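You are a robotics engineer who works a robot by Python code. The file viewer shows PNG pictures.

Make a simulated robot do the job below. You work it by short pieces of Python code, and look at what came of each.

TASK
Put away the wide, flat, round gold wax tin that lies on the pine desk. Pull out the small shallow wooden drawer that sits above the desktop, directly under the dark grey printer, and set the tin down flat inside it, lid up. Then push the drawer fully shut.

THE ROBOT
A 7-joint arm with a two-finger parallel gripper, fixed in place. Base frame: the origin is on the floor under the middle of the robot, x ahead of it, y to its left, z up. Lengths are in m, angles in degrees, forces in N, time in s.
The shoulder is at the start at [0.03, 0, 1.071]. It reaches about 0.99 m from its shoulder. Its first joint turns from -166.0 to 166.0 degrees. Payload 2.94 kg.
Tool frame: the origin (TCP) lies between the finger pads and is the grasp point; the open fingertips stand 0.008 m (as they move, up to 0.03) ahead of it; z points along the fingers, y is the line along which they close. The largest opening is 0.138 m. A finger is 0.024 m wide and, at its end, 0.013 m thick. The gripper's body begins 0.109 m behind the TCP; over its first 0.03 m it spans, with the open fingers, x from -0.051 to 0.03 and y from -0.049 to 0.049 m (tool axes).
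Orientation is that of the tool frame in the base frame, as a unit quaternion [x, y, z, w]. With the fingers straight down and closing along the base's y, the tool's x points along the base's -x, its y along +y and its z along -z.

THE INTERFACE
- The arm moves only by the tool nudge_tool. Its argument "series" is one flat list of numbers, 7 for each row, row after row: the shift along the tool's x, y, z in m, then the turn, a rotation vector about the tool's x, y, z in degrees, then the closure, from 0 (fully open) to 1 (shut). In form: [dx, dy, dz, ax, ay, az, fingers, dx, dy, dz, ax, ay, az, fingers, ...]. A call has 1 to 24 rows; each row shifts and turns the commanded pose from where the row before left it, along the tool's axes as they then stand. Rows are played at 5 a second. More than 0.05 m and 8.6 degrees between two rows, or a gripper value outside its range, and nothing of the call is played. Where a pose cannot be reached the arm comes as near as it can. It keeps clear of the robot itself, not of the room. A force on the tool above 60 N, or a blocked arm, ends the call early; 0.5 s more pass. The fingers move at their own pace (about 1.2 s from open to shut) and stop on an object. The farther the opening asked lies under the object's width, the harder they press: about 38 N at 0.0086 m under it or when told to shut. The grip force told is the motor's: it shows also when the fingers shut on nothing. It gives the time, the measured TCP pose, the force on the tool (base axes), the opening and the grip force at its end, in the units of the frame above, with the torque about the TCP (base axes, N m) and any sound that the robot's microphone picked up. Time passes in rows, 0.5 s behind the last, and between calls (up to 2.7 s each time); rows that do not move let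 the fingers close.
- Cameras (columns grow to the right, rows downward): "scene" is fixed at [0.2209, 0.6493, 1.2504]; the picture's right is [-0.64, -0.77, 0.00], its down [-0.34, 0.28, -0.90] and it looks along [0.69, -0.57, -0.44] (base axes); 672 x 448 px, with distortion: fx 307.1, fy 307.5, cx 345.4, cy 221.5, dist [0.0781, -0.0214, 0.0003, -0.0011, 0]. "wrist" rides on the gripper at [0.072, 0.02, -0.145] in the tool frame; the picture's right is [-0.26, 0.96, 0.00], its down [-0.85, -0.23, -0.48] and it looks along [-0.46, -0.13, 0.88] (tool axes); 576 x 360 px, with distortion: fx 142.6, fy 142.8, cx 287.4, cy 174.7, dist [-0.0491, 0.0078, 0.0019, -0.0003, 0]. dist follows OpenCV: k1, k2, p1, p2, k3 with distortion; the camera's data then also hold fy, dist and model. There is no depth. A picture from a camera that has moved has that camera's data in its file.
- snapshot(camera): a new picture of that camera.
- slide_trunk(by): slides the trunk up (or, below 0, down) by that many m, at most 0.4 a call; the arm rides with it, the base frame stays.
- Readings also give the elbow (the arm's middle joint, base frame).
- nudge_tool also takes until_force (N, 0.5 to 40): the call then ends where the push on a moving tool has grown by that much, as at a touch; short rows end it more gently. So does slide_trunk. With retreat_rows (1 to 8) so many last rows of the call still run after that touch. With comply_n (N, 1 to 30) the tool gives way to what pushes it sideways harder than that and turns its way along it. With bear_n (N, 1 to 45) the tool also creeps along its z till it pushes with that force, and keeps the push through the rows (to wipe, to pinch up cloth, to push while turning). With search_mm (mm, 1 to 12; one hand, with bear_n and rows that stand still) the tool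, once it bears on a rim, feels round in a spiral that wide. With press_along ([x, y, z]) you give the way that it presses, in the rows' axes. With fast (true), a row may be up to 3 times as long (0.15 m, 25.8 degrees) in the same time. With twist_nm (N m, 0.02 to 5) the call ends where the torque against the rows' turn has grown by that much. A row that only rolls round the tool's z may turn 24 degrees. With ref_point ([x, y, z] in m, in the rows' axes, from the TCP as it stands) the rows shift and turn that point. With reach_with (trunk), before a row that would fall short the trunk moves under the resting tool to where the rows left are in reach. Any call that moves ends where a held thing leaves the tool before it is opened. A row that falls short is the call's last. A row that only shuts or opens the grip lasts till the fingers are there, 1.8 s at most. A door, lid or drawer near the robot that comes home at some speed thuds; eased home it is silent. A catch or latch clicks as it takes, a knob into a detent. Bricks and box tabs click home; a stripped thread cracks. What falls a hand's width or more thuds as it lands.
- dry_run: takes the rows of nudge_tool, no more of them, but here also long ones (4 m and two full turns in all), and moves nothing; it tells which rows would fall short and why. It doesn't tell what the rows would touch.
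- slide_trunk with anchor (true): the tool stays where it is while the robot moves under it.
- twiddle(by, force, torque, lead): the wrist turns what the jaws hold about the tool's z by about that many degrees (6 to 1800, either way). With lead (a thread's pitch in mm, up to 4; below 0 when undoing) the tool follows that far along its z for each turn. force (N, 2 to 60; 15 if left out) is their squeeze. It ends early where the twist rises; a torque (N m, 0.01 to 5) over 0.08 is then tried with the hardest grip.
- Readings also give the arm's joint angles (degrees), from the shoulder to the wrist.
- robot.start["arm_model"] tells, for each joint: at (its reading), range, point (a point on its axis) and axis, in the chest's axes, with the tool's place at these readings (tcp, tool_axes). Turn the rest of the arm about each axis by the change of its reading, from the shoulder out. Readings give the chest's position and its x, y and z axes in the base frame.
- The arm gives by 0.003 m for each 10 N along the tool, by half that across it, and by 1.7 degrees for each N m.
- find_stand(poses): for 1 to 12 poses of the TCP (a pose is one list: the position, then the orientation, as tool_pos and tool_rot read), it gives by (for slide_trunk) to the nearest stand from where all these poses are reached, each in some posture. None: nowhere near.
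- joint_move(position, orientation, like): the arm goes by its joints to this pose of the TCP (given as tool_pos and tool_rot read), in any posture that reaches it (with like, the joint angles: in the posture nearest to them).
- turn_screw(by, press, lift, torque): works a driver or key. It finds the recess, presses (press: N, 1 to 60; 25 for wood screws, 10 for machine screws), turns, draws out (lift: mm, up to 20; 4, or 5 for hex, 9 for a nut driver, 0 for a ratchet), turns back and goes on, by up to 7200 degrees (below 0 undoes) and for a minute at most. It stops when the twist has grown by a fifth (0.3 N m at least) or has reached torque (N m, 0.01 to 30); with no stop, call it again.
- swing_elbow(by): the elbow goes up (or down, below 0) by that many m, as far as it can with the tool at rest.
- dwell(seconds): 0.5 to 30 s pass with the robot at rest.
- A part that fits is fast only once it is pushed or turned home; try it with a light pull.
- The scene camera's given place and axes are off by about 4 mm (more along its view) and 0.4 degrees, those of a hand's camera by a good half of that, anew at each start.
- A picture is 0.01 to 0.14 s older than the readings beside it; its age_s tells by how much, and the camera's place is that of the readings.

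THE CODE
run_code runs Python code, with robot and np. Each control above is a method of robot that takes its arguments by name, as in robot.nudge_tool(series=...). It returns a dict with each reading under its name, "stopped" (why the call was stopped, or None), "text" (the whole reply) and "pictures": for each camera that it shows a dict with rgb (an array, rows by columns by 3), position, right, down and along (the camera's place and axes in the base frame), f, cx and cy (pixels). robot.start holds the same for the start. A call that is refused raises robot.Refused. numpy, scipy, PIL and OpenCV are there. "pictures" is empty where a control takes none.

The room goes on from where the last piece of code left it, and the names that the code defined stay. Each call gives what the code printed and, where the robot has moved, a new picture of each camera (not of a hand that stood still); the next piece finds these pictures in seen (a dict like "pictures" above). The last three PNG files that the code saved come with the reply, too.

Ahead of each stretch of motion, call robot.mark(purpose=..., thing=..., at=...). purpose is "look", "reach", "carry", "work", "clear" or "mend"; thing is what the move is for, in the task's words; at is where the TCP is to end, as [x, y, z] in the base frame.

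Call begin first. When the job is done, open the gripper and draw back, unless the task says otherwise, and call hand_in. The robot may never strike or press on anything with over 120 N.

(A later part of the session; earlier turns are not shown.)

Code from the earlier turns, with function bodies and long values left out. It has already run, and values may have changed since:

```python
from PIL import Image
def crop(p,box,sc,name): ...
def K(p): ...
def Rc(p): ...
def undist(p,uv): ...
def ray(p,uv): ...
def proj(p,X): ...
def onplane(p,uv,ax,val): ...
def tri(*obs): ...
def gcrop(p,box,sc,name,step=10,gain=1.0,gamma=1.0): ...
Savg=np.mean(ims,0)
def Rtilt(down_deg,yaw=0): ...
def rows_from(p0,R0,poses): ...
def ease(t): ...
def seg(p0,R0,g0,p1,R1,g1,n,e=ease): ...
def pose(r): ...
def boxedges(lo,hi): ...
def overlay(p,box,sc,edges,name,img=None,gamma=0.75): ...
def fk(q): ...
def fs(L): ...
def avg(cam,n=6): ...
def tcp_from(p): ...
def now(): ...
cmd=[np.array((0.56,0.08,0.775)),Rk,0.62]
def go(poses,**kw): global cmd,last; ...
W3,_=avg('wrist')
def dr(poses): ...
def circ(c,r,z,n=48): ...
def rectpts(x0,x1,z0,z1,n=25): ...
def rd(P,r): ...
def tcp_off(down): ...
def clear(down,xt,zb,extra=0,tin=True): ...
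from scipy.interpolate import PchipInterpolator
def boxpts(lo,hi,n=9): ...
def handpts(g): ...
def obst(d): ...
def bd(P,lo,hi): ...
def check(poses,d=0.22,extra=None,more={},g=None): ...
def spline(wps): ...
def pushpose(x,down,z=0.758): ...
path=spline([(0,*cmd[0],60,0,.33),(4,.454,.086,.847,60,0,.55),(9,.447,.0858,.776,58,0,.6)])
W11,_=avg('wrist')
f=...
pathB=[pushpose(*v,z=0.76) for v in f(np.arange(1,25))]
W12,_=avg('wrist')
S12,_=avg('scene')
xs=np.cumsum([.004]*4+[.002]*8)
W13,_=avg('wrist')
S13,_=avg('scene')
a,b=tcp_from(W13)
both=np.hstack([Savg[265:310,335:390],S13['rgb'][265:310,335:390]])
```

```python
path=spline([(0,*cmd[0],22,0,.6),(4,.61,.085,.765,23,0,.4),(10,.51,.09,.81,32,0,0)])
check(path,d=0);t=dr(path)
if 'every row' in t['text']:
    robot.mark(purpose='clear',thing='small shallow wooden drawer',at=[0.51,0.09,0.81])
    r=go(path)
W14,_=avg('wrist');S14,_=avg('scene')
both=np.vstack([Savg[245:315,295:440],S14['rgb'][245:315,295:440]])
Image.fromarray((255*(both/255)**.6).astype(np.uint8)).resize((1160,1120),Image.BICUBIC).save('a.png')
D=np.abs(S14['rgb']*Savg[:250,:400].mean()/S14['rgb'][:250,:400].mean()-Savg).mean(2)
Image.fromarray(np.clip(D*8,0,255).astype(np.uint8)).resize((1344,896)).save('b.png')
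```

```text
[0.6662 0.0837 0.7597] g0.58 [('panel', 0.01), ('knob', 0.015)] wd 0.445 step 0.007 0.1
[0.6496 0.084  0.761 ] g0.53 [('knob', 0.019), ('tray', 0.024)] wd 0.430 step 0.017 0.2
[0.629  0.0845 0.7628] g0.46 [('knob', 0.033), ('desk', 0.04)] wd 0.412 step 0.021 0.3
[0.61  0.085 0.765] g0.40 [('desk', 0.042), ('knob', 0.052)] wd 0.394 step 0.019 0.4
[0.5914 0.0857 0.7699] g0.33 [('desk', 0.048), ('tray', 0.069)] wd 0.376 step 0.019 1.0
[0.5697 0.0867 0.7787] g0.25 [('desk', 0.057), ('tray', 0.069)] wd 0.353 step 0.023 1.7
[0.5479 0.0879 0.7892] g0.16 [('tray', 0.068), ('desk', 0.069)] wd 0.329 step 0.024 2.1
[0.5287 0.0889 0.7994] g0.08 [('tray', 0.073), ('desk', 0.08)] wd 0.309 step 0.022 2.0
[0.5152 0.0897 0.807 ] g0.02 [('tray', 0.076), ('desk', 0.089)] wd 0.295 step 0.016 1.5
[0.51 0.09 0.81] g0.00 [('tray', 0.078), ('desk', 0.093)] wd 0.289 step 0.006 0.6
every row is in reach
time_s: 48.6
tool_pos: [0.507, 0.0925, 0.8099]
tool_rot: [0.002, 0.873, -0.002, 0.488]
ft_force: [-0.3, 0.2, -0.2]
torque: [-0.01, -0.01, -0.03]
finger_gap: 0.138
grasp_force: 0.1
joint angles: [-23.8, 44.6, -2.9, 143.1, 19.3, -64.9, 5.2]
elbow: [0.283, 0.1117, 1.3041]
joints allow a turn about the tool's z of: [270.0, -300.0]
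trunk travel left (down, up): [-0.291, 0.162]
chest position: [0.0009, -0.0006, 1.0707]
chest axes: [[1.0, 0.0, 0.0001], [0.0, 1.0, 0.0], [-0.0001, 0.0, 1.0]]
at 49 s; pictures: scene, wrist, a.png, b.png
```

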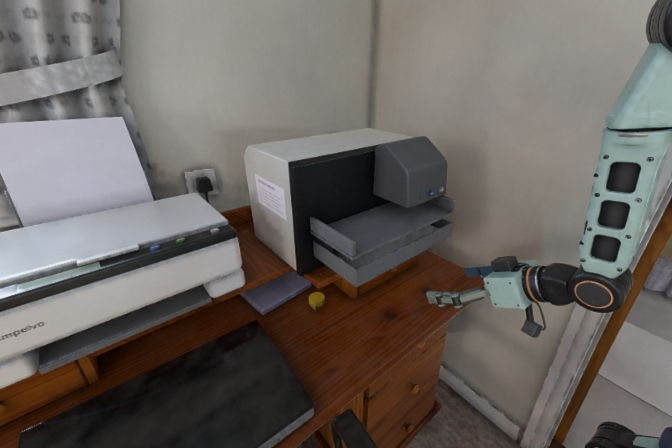

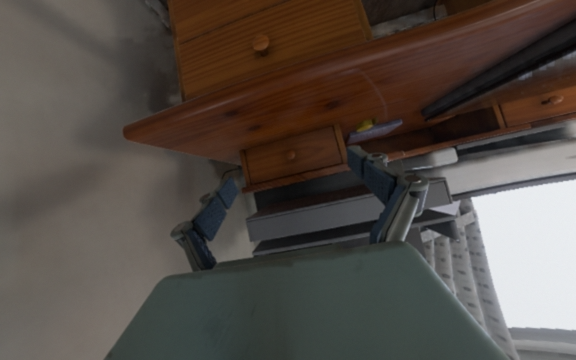

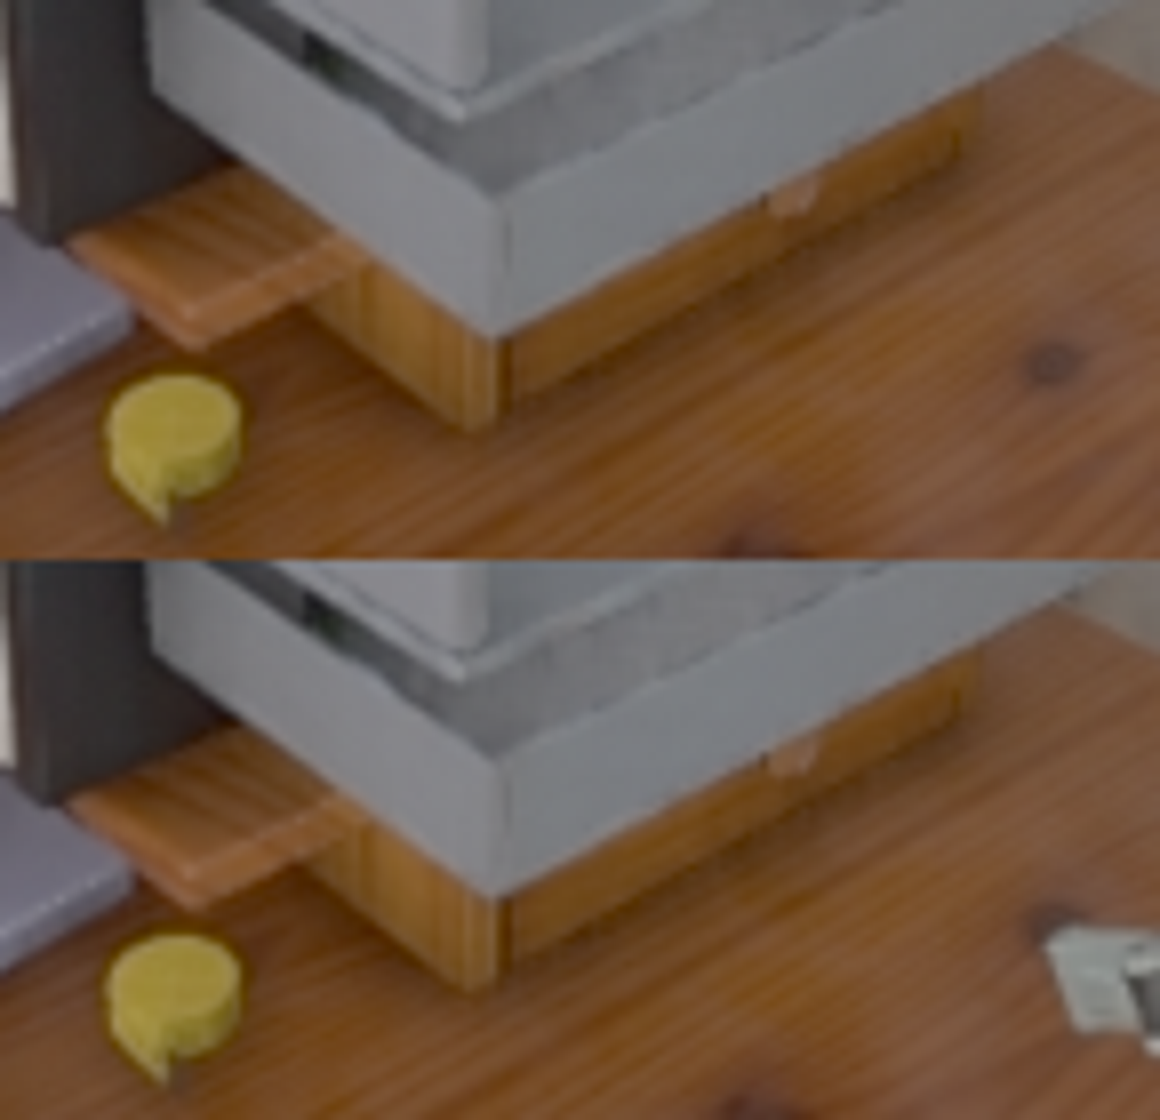

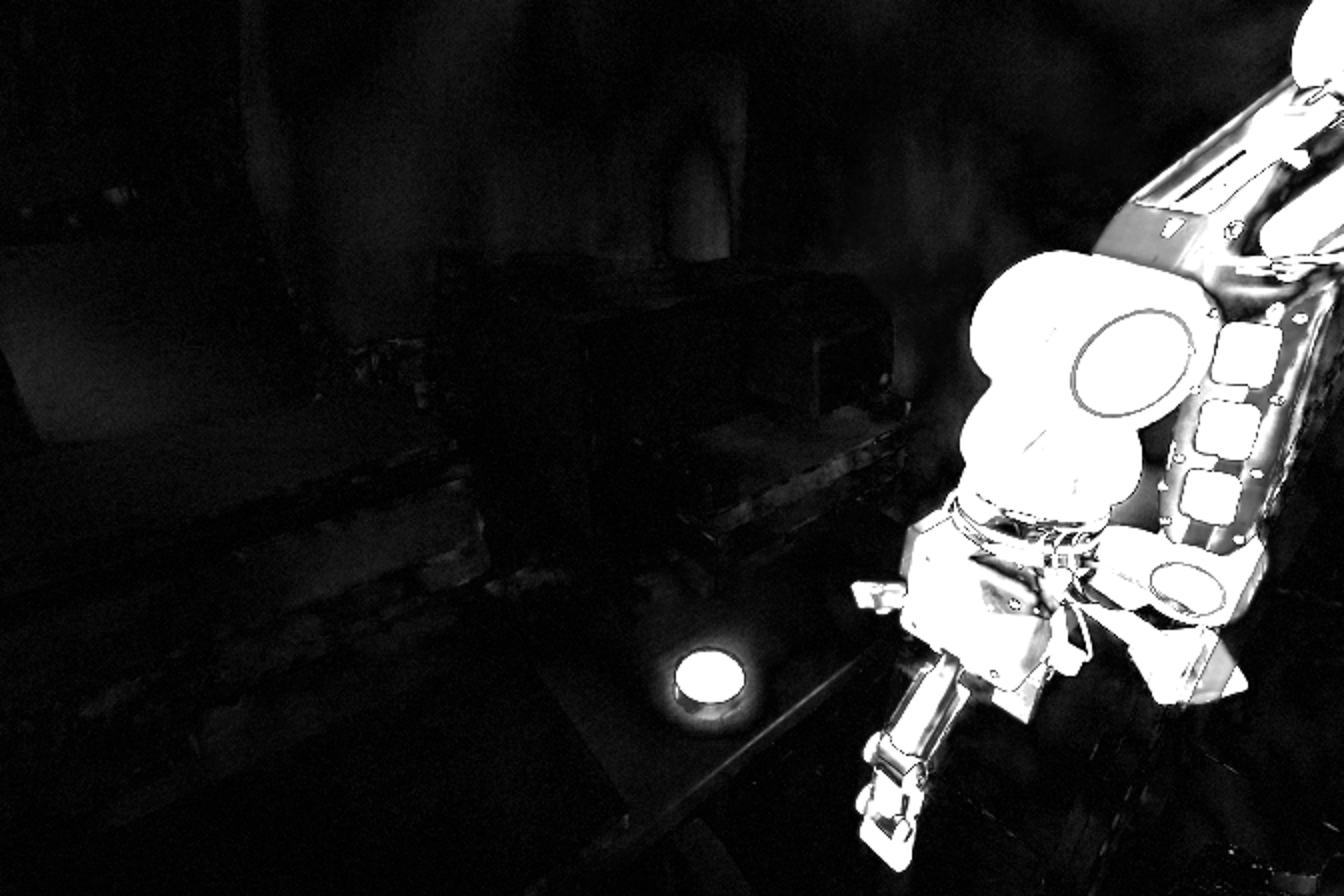

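Request:
hand_in()

```text
Handed in.
```

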